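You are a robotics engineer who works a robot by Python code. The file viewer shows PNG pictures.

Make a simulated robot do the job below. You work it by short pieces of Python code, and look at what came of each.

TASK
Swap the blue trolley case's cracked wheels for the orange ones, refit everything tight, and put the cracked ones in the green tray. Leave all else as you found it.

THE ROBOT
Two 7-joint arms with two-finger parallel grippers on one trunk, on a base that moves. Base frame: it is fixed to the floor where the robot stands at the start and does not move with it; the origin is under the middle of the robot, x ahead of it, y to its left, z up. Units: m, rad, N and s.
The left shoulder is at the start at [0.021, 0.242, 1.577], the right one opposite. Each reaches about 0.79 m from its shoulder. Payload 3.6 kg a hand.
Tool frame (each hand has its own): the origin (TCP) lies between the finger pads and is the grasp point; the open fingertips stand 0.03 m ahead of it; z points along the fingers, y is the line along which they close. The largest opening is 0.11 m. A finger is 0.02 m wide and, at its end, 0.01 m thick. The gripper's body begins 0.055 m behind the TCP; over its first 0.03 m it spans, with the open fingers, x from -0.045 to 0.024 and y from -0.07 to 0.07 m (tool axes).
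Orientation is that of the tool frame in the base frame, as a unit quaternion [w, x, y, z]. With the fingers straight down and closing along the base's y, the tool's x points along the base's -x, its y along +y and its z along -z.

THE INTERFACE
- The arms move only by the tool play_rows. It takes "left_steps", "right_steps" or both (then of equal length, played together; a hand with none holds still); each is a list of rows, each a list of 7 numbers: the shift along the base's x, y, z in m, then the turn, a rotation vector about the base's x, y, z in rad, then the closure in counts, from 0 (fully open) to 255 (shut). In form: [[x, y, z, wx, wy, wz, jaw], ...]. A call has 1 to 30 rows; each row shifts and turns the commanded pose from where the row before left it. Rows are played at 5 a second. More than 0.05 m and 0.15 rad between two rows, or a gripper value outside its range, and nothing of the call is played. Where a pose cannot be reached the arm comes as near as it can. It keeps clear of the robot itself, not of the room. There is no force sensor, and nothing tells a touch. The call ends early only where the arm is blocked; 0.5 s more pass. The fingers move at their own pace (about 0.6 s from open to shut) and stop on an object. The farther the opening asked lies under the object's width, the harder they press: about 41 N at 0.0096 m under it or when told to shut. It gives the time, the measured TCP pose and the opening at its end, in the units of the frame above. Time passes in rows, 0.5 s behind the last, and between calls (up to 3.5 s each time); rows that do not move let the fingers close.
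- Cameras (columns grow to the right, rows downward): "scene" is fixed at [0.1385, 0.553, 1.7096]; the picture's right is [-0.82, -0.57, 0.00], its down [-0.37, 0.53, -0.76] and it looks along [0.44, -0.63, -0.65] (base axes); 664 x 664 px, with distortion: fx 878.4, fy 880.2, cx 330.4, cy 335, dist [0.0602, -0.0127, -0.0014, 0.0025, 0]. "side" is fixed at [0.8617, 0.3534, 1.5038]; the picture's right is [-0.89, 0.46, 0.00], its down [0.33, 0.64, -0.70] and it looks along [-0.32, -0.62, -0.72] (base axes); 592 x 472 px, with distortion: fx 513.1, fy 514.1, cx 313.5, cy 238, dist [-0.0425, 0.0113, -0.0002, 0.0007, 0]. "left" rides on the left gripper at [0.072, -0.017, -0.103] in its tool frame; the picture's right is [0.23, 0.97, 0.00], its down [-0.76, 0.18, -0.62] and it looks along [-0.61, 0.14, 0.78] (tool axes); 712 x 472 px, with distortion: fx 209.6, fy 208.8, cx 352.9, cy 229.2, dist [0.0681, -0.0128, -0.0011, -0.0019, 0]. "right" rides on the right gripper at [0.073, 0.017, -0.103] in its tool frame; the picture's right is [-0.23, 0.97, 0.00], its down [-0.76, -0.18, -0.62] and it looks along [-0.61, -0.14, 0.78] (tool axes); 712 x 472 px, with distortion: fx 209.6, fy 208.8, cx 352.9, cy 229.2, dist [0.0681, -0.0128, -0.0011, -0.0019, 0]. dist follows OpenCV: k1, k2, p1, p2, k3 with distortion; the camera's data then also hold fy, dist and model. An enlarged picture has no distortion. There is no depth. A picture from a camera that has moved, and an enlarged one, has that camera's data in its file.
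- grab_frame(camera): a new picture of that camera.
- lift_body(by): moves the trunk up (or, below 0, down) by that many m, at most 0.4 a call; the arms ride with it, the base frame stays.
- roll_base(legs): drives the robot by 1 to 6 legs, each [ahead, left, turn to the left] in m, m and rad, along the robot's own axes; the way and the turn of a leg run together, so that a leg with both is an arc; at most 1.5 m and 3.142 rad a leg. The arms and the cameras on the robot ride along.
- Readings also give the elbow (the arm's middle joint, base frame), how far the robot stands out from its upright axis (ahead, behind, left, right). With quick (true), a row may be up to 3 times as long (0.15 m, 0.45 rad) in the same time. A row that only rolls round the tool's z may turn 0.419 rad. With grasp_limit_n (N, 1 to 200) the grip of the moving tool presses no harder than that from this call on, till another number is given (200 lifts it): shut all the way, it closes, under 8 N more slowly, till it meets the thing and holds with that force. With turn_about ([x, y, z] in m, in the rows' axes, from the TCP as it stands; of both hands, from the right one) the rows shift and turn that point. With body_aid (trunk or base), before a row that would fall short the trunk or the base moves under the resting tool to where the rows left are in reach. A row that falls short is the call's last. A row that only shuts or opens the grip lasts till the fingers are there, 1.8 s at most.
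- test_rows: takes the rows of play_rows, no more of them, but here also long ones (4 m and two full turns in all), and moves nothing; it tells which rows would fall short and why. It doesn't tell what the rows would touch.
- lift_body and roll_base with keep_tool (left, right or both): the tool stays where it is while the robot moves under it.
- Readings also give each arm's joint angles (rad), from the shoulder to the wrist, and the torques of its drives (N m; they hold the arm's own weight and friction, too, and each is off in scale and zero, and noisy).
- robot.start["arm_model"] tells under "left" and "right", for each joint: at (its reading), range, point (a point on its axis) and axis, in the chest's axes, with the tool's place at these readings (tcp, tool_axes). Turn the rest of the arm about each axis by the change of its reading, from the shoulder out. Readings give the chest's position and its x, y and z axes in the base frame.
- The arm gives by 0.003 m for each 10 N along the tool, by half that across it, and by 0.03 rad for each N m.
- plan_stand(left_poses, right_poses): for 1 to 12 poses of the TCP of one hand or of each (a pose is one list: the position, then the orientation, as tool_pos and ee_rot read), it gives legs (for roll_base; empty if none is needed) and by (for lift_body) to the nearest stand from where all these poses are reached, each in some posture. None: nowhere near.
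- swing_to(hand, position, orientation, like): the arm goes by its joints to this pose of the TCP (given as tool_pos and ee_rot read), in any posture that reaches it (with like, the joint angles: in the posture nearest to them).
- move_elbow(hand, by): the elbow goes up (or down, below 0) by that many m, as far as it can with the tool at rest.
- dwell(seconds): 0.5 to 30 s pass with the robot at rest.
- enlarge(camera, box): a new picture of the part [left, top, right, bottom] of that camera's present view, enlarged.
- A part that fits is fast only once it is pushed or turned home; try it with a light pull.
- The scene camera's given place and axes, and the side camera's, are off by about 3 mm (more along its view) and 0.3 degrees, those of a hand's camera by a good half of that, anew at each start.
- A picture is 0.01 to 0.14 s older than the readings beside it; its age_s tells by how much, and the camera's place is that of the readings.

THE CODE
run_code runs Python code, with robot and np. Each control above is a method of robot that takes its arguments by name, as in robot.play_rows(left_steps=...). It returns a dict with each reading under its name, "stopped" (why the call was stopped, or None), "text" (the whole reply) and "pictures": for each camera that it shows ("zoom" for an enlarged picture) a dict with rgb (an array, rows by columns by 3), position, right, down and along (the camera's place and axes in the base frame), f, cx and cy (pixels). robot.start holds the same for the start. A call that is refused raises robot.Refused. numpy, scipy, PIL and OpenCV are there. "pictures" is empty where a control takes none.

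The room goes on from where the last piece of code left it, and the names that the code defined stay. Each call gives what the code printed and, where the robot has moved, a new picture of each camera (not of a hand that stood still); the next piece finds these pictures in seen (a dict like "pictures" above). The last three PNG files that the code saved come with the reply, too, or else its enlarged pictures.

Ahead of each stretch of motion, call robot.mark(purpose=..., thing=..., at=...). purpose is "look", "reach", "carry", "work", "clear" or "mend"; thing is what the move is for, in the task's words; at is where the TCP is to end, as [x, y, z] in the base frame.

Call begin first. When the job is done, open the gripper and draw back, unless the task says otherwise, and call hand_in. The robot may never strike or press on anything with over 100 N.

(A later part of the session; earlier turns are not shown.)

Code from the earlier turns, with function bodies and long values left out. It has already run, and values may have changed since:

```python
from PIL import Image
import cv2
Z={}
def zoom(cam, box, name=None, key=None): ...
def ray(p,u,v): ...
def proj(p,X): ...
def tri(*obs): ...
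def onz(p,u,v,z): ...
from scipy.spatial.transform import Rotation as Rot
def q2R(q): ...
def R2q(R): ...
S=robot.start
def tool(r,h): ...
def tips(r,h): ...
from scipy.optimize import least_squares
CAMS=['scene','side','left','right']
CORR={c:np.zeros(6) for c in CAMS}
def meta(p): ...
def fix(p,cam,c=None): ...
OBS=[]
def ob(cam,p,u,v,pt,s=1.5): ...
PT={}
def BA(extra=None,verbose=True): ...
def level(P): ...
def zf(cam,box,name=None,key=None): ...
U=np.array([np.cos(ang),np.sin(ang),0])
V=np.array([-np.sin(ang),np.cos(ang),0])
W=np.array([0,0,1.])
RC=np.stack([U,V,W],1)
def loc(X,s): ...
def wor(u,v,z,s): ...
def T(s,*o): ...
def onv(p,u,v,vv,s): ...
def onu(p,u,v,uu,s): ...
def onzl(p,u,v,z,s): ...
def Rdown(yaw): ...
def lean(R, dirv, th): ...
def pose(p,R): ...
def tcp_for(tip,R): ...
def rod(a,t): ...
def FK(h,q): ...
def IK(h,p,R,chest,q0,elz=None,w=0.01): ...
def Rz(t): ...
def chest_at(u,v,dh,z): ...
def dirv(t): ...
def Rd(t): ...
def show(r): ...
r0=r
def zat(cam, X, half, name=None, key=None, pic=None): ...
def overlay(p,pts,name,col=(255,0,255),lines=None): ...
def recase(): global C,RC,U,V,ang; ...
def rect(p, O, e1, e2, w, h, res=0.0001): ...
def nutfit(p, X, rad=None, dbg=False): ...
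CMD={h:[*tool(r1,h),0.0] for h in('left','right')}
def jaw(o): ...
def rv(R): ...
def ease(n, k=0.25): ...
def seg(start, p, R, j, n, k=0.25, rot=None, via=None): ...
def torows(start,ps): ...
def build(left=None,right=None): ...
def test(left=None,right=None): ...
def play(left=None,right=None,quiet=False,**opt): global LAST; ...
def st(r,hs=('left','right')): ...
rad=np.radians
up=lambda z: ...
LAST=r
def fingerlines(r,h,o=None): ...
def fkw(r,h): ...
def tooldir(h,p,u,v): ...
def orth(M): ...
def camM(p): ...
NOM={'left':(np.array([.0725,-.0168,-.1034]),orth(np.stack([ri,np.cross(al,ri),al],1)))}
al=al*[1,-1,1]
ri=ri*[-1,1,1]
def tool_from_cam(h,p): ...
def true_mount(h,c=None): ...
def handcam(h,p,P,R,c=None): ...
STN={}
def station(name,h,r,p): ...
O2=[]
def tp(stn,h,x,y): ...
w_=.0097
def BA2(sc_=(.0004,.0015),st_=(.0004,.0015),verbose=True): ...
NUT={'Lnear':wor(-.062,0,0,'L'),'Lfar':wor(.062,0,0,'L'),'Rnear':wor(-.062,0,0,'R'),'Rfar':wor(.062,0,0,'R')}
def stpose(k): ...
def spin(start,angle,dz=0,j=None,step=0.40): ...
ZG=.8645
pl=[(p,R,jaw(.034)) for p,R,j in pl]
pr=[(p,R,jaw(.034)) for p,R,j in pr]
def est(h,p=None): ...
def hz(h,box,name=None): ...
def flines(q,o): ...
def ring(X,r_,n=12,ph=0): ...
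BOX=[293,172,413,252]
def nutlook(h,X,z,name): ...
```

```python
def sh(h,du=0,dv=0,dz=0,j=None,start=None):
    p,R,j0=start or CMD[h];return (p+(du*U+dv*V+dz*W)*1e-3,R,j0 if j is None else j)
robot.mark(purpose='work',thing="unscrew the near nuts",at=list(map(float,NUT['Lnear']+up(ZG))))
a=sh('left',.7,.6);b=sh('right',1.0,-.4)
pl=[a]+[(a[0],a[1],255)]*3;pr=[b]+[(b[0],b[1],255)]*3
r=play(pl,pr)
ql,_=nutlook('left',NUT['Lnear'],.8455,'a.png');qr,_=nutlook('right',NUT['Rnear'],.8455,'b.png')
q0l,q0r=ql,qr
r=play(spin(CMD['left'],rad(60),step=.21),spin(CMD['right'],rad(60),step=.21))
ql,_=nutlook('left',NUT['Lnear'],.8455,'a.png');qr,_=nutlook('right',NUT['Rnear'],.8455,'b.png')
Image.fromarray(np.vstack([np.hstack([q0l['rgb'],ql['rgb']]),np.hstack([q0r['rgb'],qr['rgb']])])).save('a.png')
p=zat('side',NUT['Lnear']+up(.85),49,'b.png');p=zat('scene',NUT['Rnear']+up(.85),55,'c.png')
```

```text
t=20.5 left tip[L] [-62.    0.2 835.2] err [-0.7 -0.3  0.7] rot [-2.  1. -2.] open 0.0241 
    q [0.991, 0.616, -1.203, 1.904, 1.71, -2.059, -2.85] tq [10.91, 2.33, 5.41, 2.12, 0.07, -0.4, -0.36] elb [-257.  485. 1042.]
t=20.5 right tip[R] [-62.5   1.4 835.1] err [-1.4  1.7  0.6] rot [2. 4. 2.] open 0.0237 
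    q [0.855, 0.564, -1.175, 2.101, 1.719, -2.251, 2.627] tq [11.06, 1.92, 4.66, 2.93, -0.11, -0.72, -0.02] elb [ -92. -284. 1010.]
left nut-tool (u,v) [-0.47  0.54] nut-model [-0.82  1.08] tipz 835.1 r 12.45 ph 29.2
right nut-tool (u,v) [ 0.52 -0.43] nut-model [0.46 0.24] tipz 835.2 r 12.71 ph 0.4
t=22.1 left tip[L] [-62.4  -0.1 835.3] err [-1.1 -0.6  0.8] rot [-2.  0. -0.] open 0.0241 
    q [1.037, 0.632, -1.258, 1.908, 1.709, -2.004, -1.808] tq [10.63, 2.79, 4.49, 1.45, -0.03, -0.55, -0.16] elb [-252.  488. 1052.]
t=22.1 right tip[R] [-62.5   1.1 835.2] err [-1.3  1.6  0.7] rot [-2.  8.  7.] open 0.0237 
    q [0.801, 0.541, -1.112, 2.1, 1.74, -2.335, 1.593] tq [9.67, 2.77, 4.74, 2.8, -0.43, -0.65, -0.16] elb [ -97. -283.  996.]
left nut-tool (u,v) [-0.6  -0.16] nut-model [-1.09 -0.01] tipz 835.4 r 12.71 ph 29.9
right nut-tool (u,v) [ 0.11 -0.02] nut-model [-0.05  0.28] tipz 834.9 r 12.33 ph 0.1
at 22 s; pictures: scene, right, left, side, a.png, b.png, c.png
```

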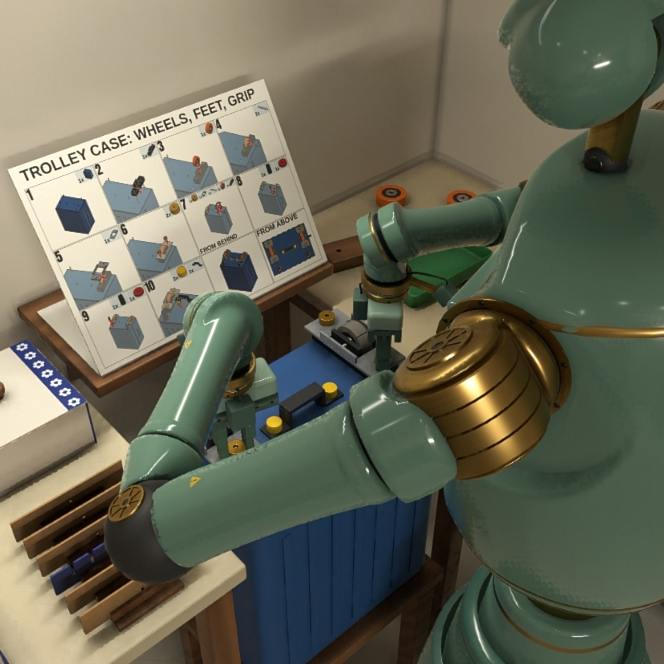

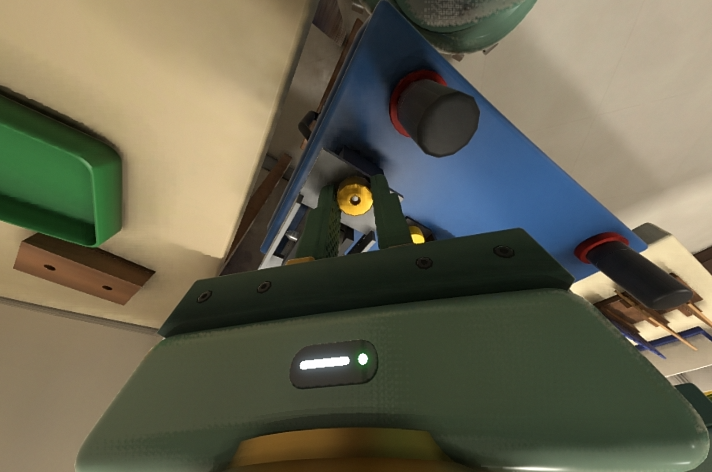

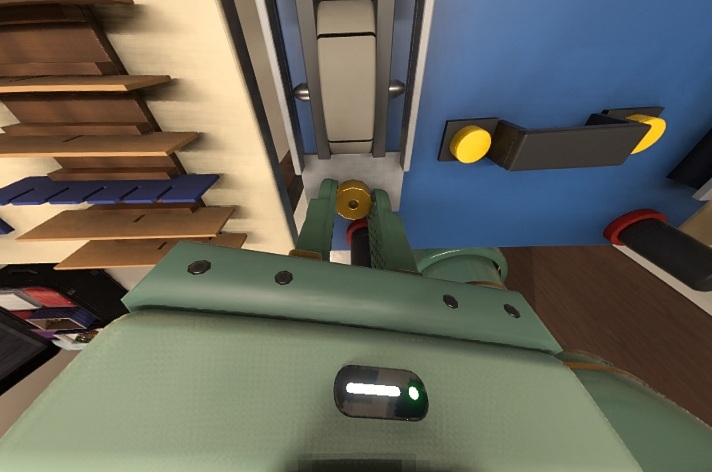

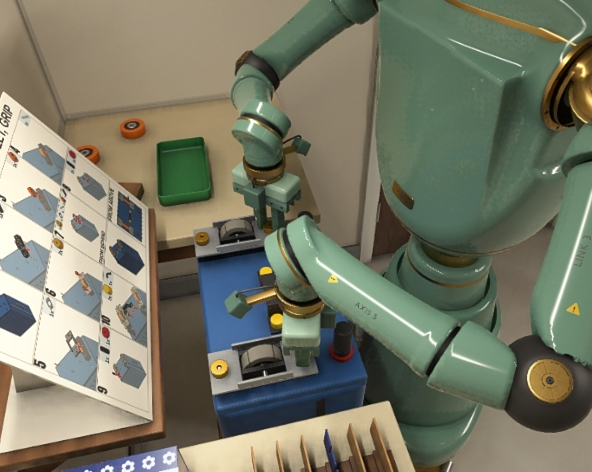

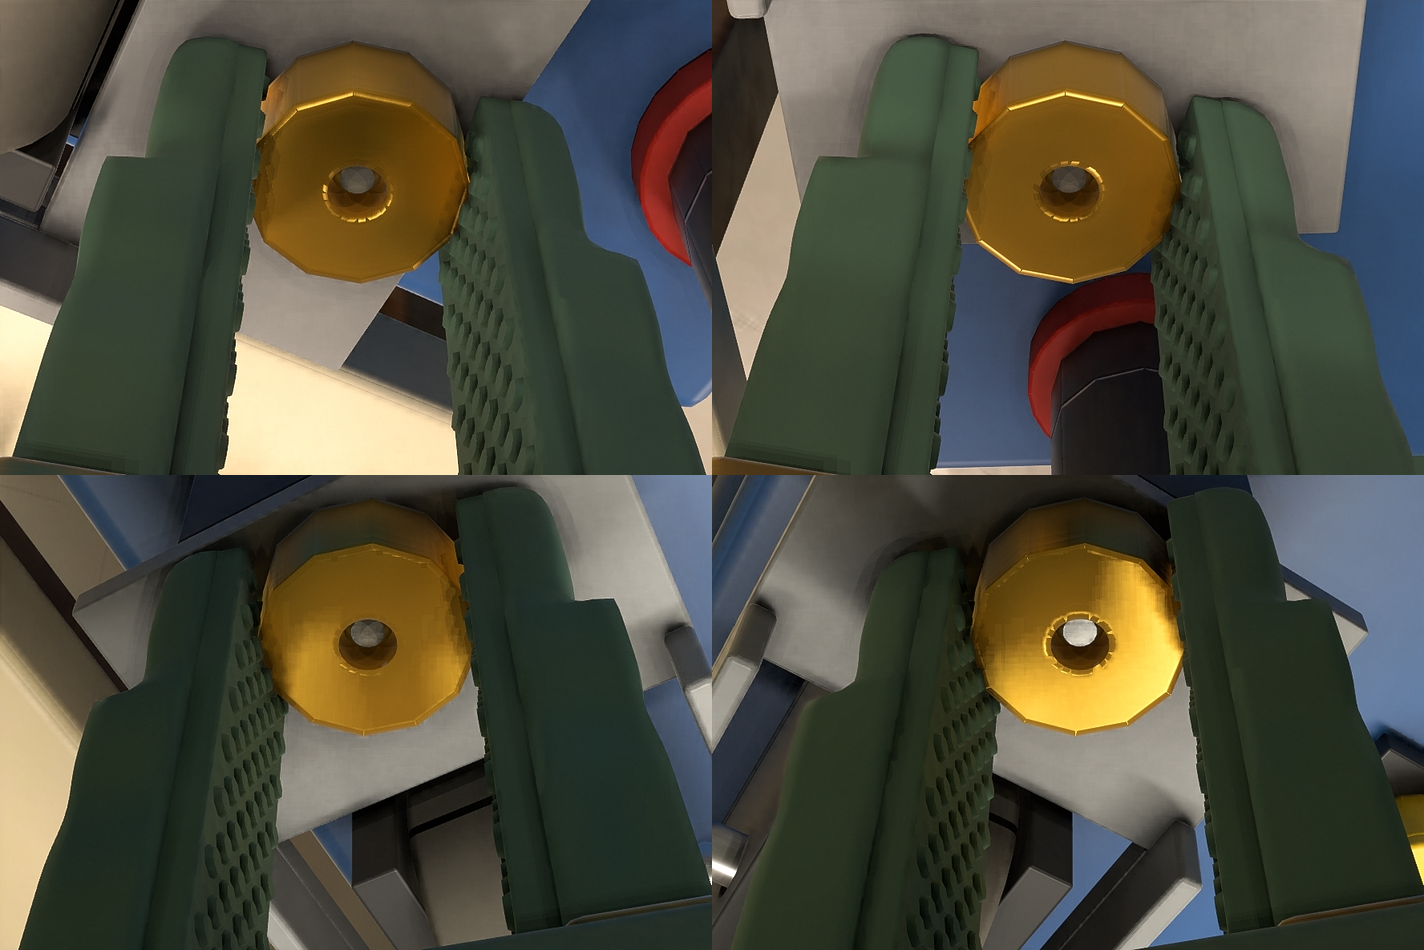

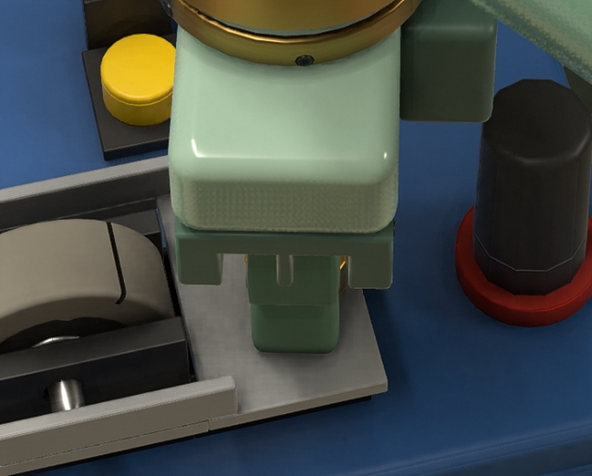

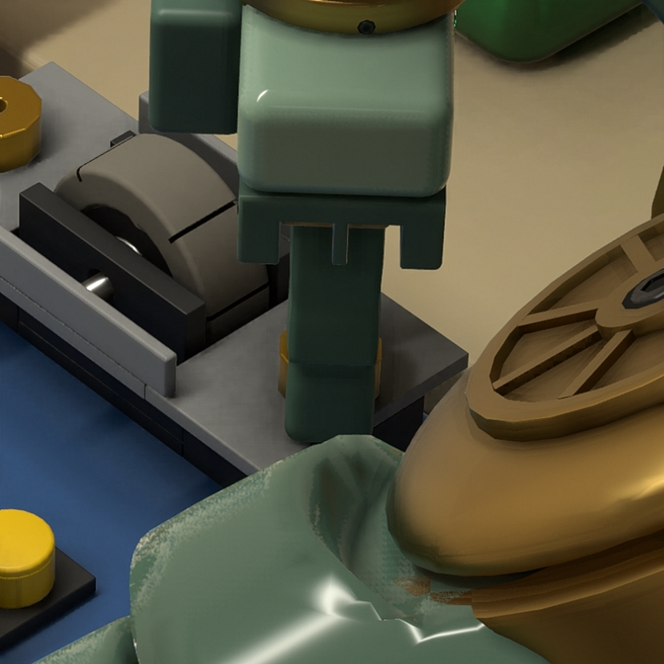

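```python
r=play(spin(CMD['left'],rad(240),.0015),spin(CMD['right'],rad(240),.0015))
ql,_=nutlook('left',NUT['Lnear'],.8475,'a.png');qr,_=nutlook('right',NUT['Rnear'],.8475,'b.png')
Image.fromarray(np.vstack([np.hstack([q0l['rgb'],ql['rgb']]),np.hstack([q0r['rgb'],qr['rgb']])])).save('a.png')
p=zat('side',NUT['Lnear']+up(.85),49,'b.png');p=zat('scene',NUT['Rnear']+up(.85),55,'c.png')
```

```text
t=24.8 left tip[L] [-60.8   0.5 836.6] err [ 0.5 -0.1  0.6] rot [ 2.  1. -5.] open 0.0241 
    q [1.197, 0.654, -1.454, 1.904, 1.716, -1.84, 2.356] tq [11.18, 2.05, 5.76, 1.37, 0.13, -0.3, -0.24] elb [-243.  496. 1086.]
t=24.8 right tip[R] [-60.4  -0.7 836. ] err [ 0.6 -0.3  0. ] rot [3. 1. 1.] open 0.0237 
    q [0.705, 0.497, -1.0, 2.105, 1.761, -2.466, -2.566] tq [10.86, 1.99, 4.73, 3.56, -0.61, -0.77, -0.17] elb [-115. -273.  977.]
left nut-tool (u,v) [-0.18 -0.03] nut-model [0.97 0.31] tipz 836.3 r 11.93 ph 29.5
right nut-tool (u,v) [-0.34 -0.1 ] nut-model [ 0.86 -0.49] tipz 835.5 r 12.26 ph 0.7
at 25 s; pictures: scene, right, left, side, a.png, b.png, c.png
```

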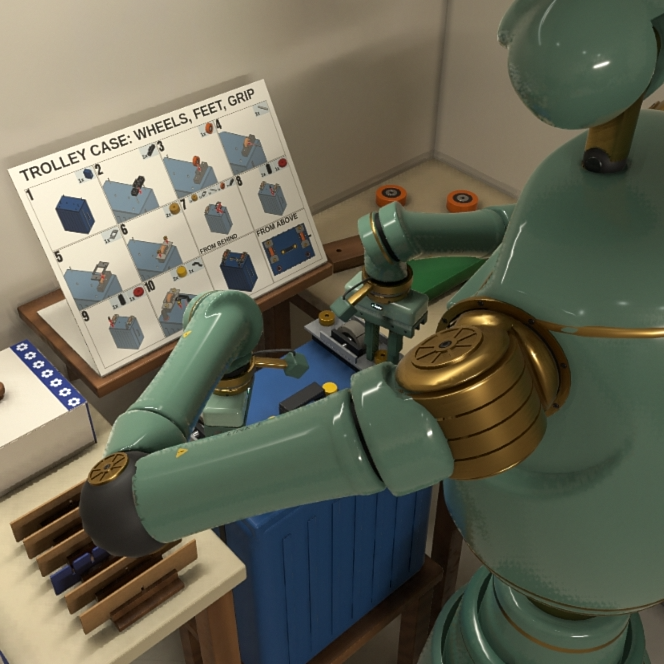

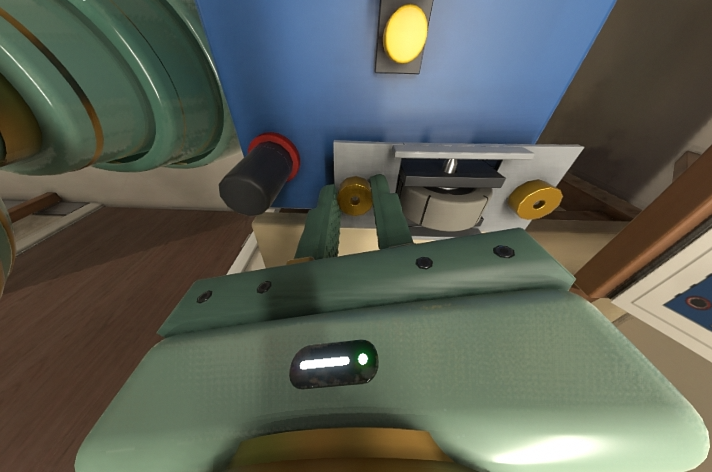

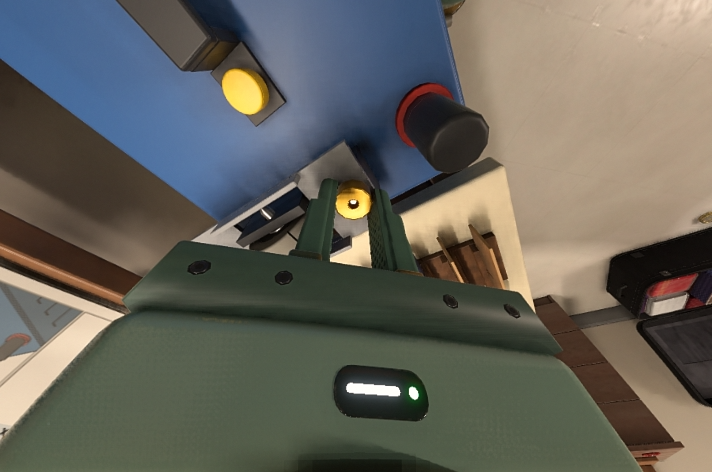

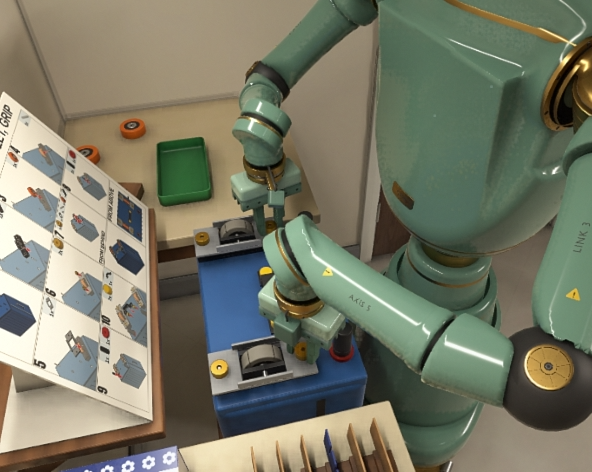

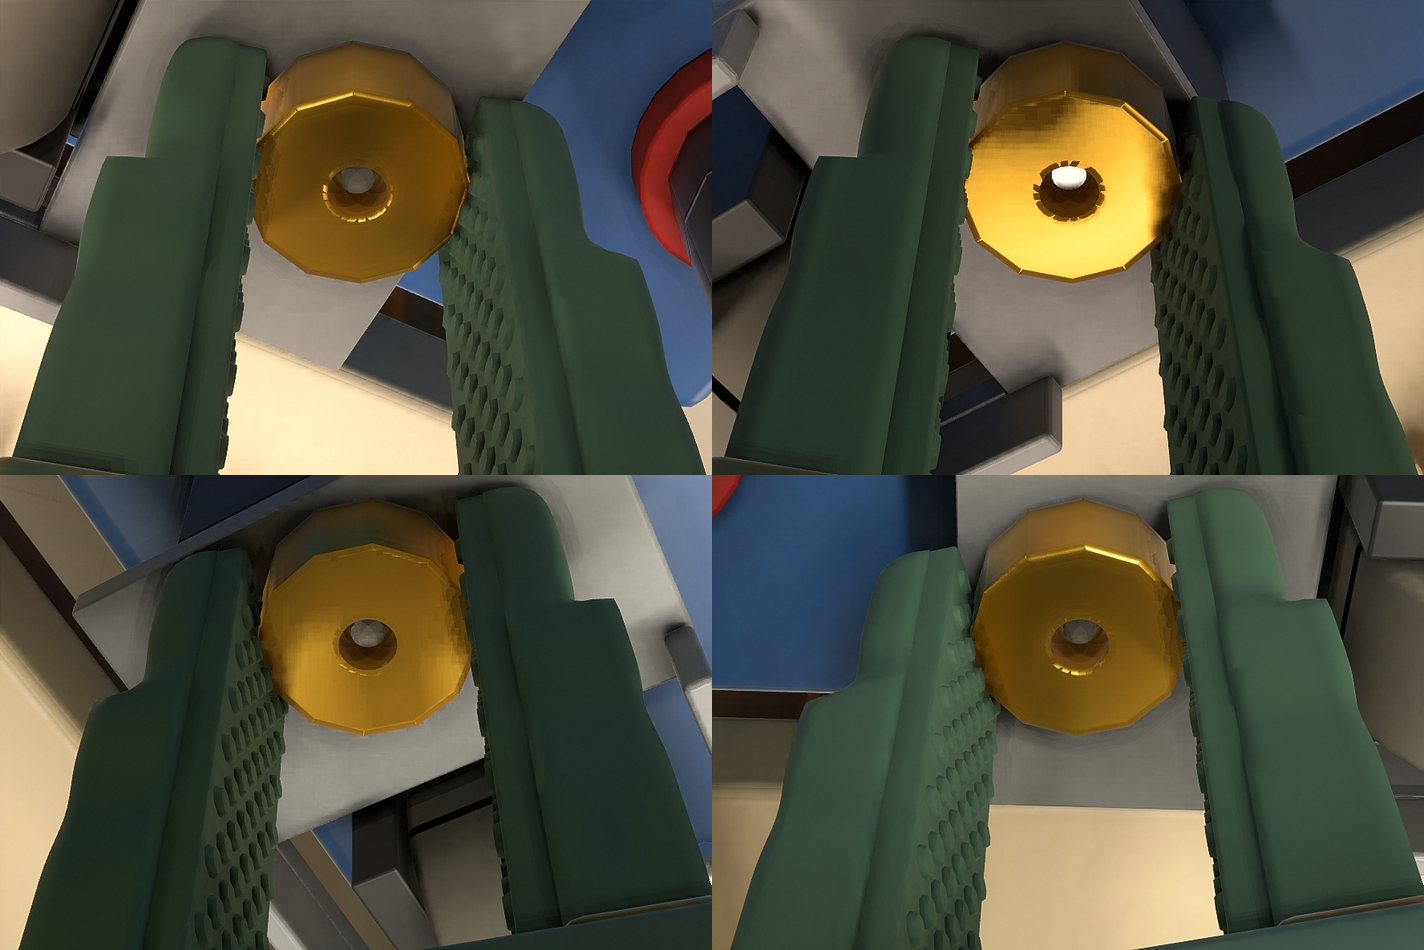

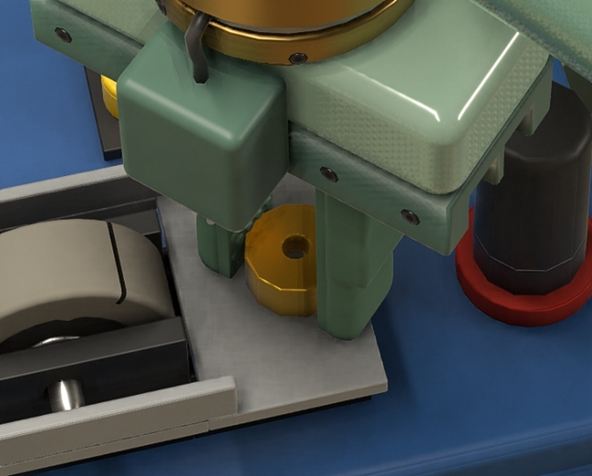

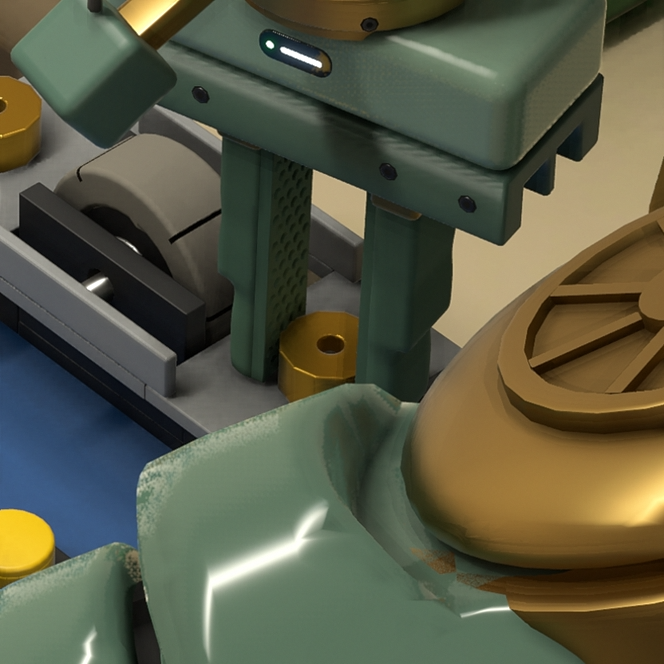

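```python
def nuth(cam,n,name=None,z0=.847,half=None):
    # height of a nut's top, assuming it is on its stud's axis
    p=zat(cam,NUT[n]+up(z0),half or (40 if cam=='side' else 45),name)
    X,r_,ph,im=nutfit(p,NUT[n]+up(z0));o=p['position'];d=X-o;hdir=d[:2]/np.linalg.norm(d[:2])
    t=((PT[n][:2]-o[:2])@hdir)/(d[:2]@hdir);Y=o+t*d
    print(cam,n,'top z',round(Y[2]*1000,2),'side off',round(np.cross(hdir,(Y-PT[n])[:2])*1000,2),'r',r_,'ph',ph);return p
def cross2(a,b): return a[0]*b[1]-a[1]*b[0]
pa=zat('side',NUT['Lnear']+up(.847),25);pb=zat('scene',NUT['Rnear']+up(.847),25)
robot.mark(purpose='work',thing="light pull on the loosened nuts",at=list(map(float,CMD['left'][0]+up(.003))))
r=play([sh('left',dz=3)],[sh('right',dz=3)])
pc=zat('side',NUT['Lnear']+up(.847),25);pd=zat('scene',NUT['Rnear']+up(.847),25)
for p,n in((pa,'Lnear'),(pc,'Lnear'),(pb,'Rnear'),(pd,'Rnear')):
    im=p['rgb']=np.ascontiguousarray(p['rgb']).copy()
    for k in range(0,8):
        u,v=proj(p,PT[n]+up(k*.001))[0];cv2.circle(im,(int(round(u)),int(round(v))),1,(255,0,255) if k else (0,255,255),-1)
Image.fromarray(np.hstack([pa['rgb'],pc['rgb']])).save('a.png');Image.fromarray(np.hstack([pb['rgb'],pd['rgb']])).save('b.png')
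Image.fromarray(np.hstack([hz('left',BOX)['rgb'],hz('right',BOX)['rgb']])).save('c.png')
```

```text
t=25.3 left tip[L] [-60.8   0.5 836.6] err [ 0.5 -0.1 -2.4] rot [ 2.  1. -5.] open 0.0241 
    q [1.199, 0.656, -1.456, 1.909, 1.716, -1.84, 2.361] tq [14.63, 2.82, 7.36, 2.2, 0.06, -0.71, -0.17] elb [-243.  496. 1086.]
t=25.3 right tip[R] [-60.4  -0.6 836. ] err [ 0.6 -0.3 -3. ] rot [4. 2. 1.] open 0.0237 
    q [0.707, 0.501, -1.004, 2.11, 1.763, -2.466, -2.56] tq [12.23, 2.9, 5.93, 5.52, -0.41, -0.87, -0.14] elb [-113. -276.  978.]
at 25 s; pictures: scene, side, a.png, b.png, c.png
```

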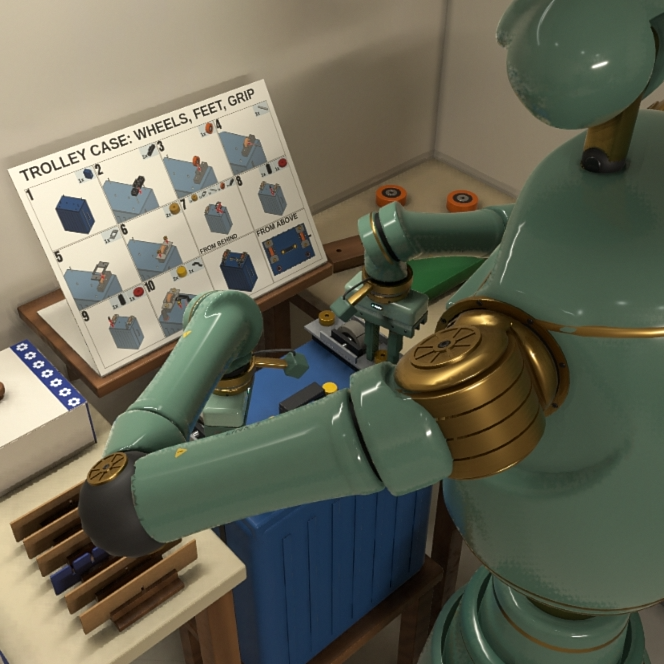

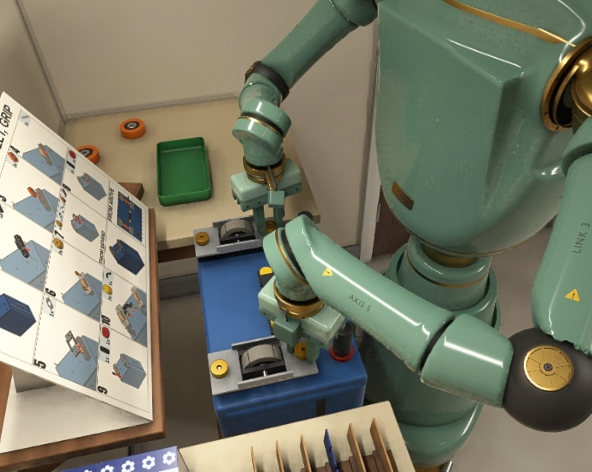

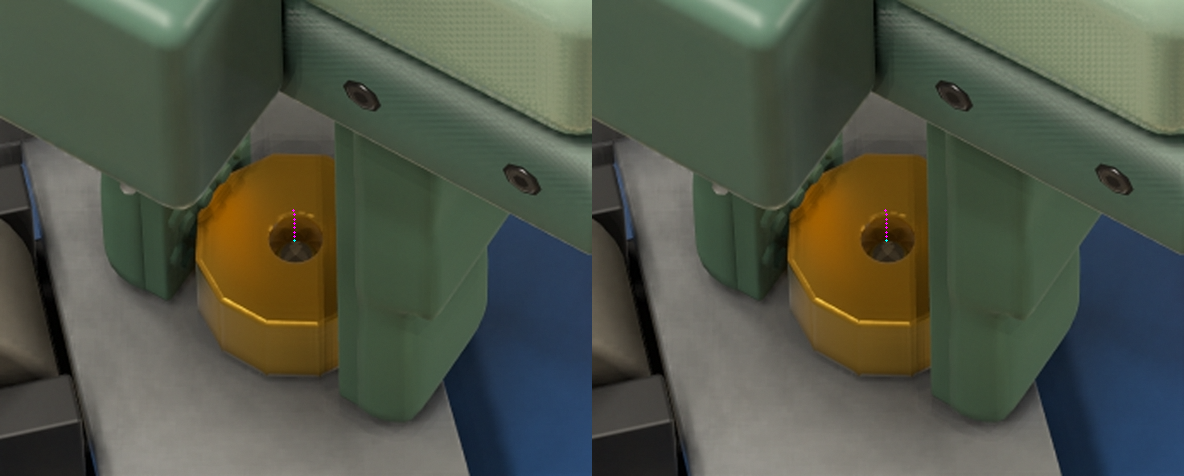

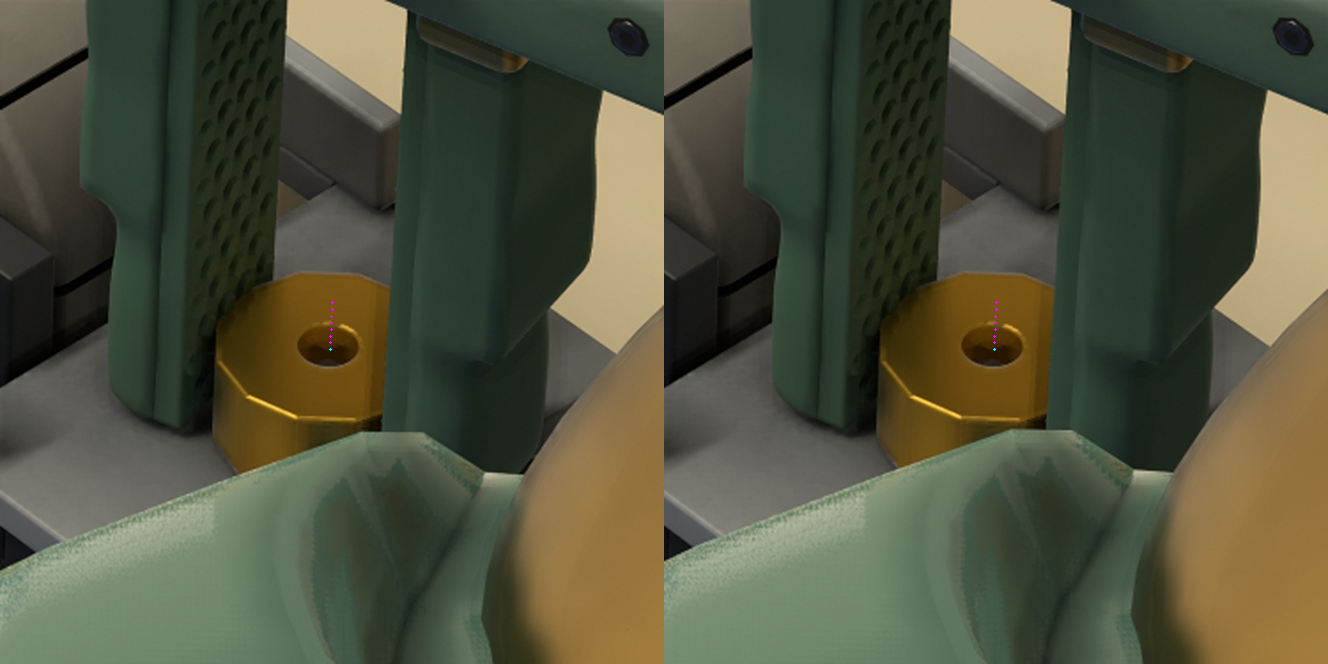

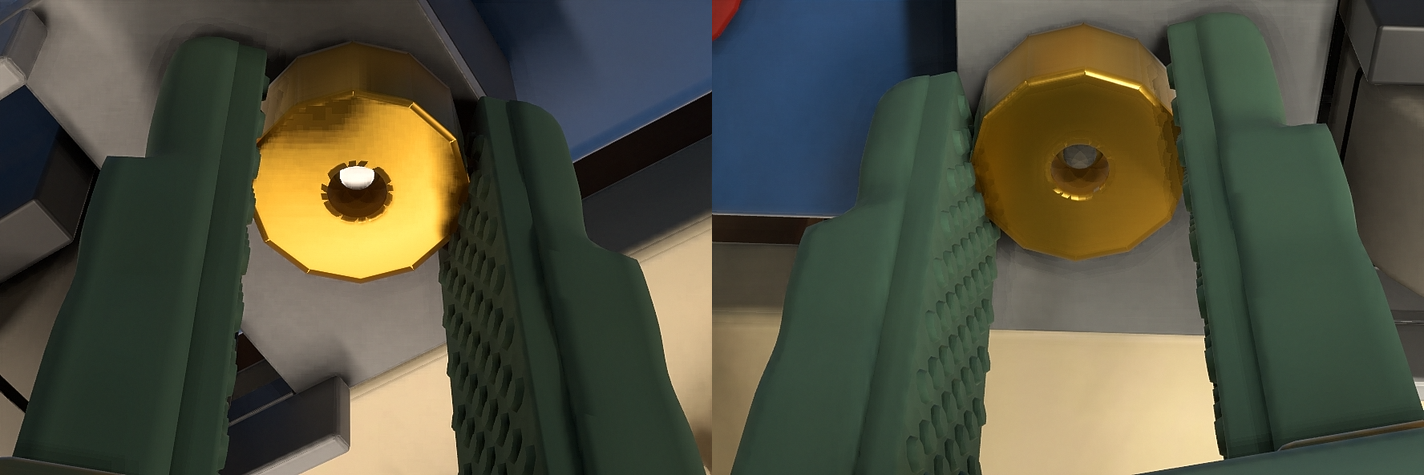

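```python
TURN={'Lnear':300,'Rnear':300}
JO=jaw(.034)
def stroke(h,deg,relax,rise,back=None):
    # let go, wind back, grip, turn by deg (+ = anticlockwise); relax, rise in mm
    back=-deg if back is None else back
    ps=[sh(h,dz=relax)] if relax else []
    a=ps[-1] if ps else CMD[h]
    ps+=[(a[0],a[1],JO)];ps+=spin(ps[-1],rad(back),step=.41);a=ps[-1];ps+=[(a[0],a[1],255)]
    ps+=spin(ps[-1],rad(deg),rise*1e-3,step=.41);return ps
def nutpics(hs,names):
    ims=[hz(h,BOX)['rgb'] for h in hs];Image.fromarray(np.hstack(ims)).save('a.png');ims=[]
    for n in names:
        p=zat('side' if n[0]=='L' else 'scene',NUT[n]+up(.847),25);im=np.ascontiguousarray(p['rgb']).copy()
        for k in range(0,8):
            u,v=proj(p,PT[n]+up(k*.001))[0];cv2.circle(im,(int(round(u)),int(round(v))),1,(255,0,255) if k else (0,255,255),-1)
        m=(im.shape[0]-470)//2;ims.append(im[m:m+470])
    Image.fromarray(np.hstack(ims)).save('b.png')
robot.mark(purpose='work',thing="unscrew the near nuts",at=list(map(float,CMD['left'][0])))
r=play(stroke('left',300,-3.2,3.3),stroke('right',300,-3.4,3.3))
for n in TURN: TURN[n]+=300
nutpics(['left','right'],['Lnear','Rnear'])
```

```text
t=32.4 left tip[L] [-60.7   0.6 836.7] err [ 0.6  0.  -2.4] rot [-0. -0.  3.] open 0.0241 
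    q [1.213, 0.658, -1.475, 1.909, 1.712, -1.82, 2.365] tq [13.88, 1.52, 7.24, 3.0, 0.56, -0.38, -0.2] elb [-237.  498. 1088.]
t=32.4 right tip[R] [-60.2  -1.3 836.1] err [ 0.8 -0.8 -2.8] rot [-3.  2.  4.] open 0.0237 
    q [0.682, 0.482, -0.976, 2.105, 1.784, -2.522, -2.545] tq [13.64, 0.56, 6.03, 5.97, -0.21, -0.3, -0.11] elb [-120. -271.  972.]
at 32 s; pictures: scene, side, a.png, b.png
```

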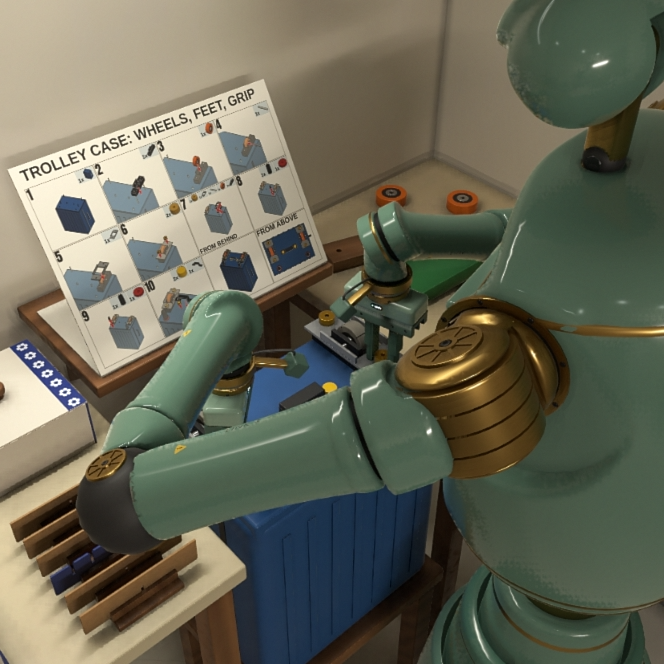

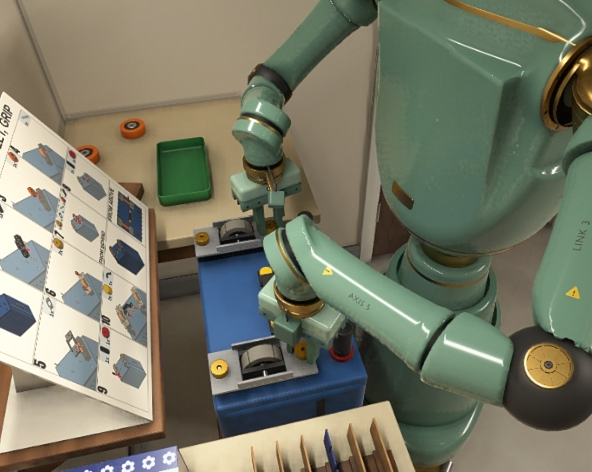

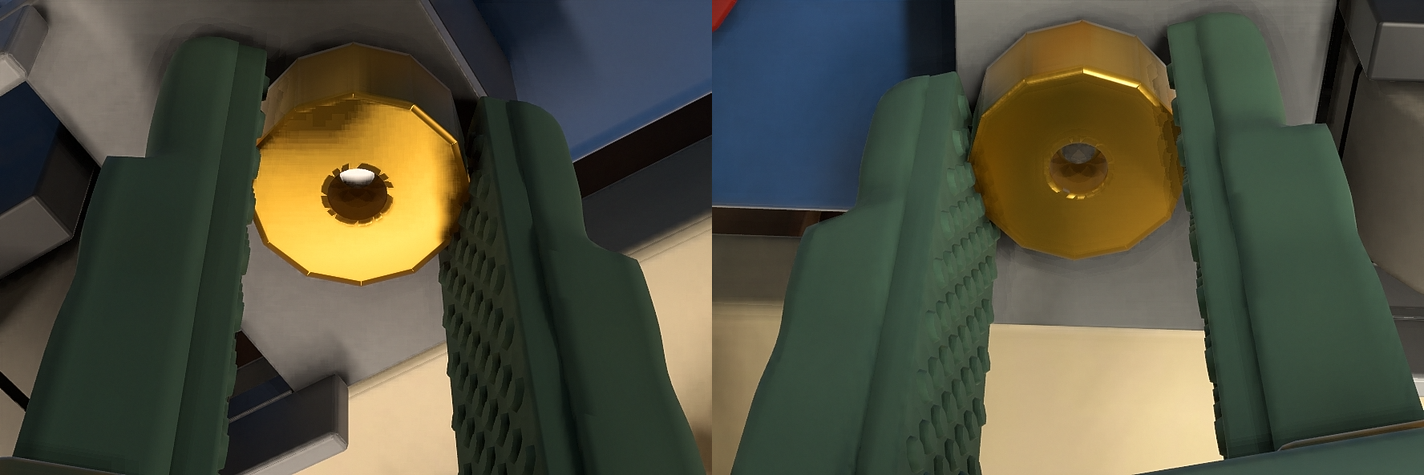

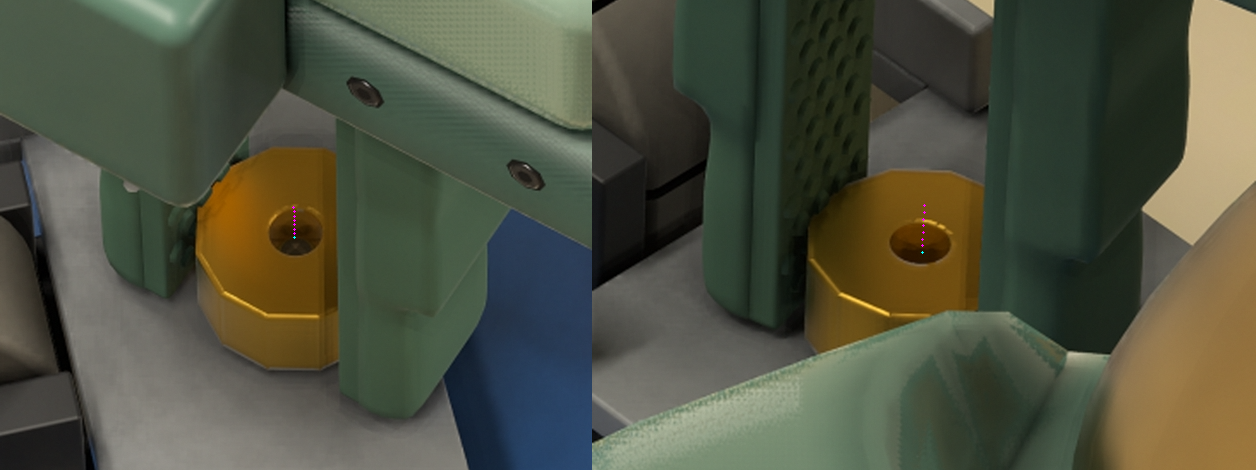

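```python
r=play(stroke('left',300,-2.0,3.0),stroke('right',300,-2.0,3.0))
for n in TURN: TURN[n]+=300
nutpics(['left','right'],['Lnear','Rnear'])
```

```text
t=39.8 left tip[L] [-61.4   0.9 837.7] err [-0.2  0.2 -2.4] rot [ 2. -3.  5.] open 0.0241 
    q [1.216, 0.66, -1.475, 1.913, 1.716, -1.822, 2.368] tq [13.71, 1.36, 7.14, 3.11, 0.44, -0.13, -0.18] elb [-235.  498. 1088.]
t=39.8 right tip[R] [-61.6  -0.9 837.7] err [-0.6 -0.4 -2.2] rot [-3. -1.  2.] open 0.0237 
    q [0.735, 0.511, -1.031, 2.108, 1.772, -2.447, -2.553] tq [12.19, 0.14, 5.46, 5.05, -0.32, -0.34, -0.08] elb [-111. -274.  986.]
at 40 s; pictures: scene, side, a.png, b.png
```

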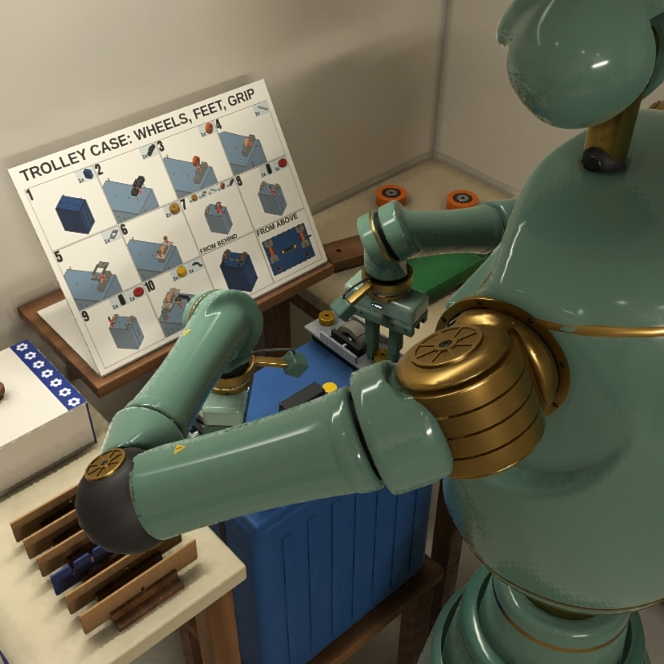

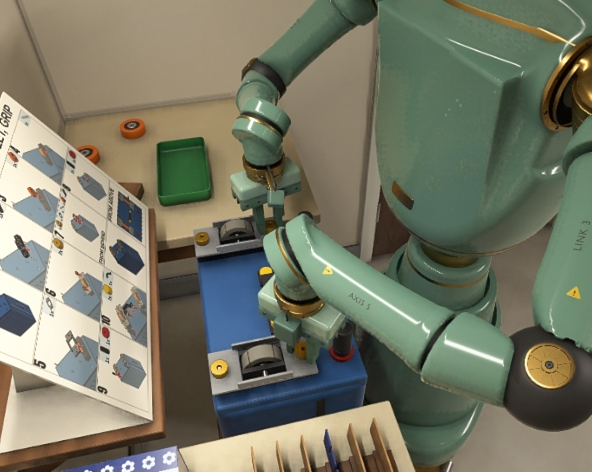

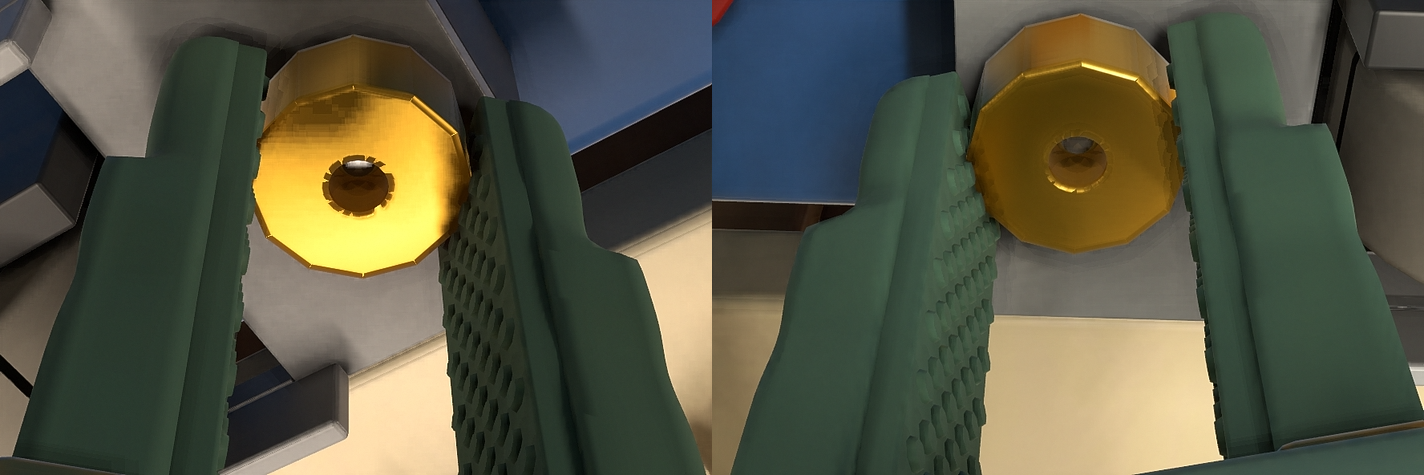

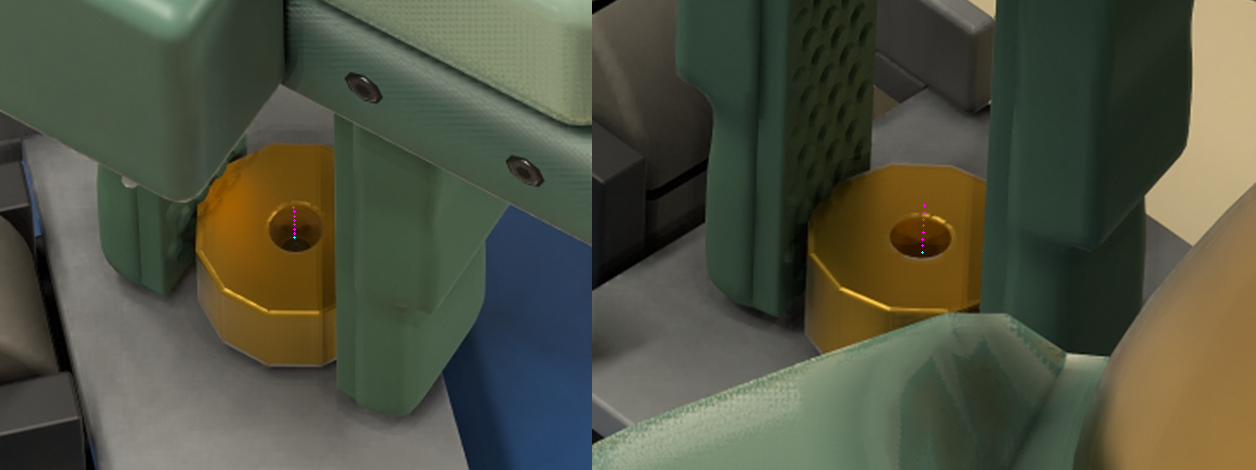

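```python
def zerr(h): return (tool(LAST,h)[0][2]-CMD[h][0][2])*1000
r=play(stroke('left',330,-2.2,3.1,back=-300),stroke('right',318,-2.2,3.1,back=-300))
TURN['Lnear']+=330;TURN['Rnear']+=318
nutpics(['left','right'],['Lnear','Rnear']);print(TURN,zerr('left'),zerr('right'))
```

```text
t=47.3 left tip[L] [-61.4   1.3 838.7] err [-0.1  0.5 -2.3] rot [ 4. -1.  3.] open 0.0241 
    q [1.262, 0.66, -1.529, 1.909, 1.723, -1.78, 2.887] tq [14.8, -0.17, 8.63, 2.89, -0.01, 0.21, -0.24] elb [-236.  499. 1096.]
t=47.3 right tip[R] [-61.1  -1.  838.4] err [-0.  -0.5 -2.4] rot [-4.  1.  5.] open 0.0237 
    q [0.693, 0.485, -0.981, 2.107, 1.791, -2.519, -2.854] tq [12.63, 0.34, 6.23, 5.17, -0.27, -0.25, -0.13] elb [-120. -270.  978.]
{'Lnear': 1230, 'Rnear': 1218} -2.2999999999999687 -2.4000000000000687
at 47 s; pictures: scene, right, left, side, a.png, b.png
```

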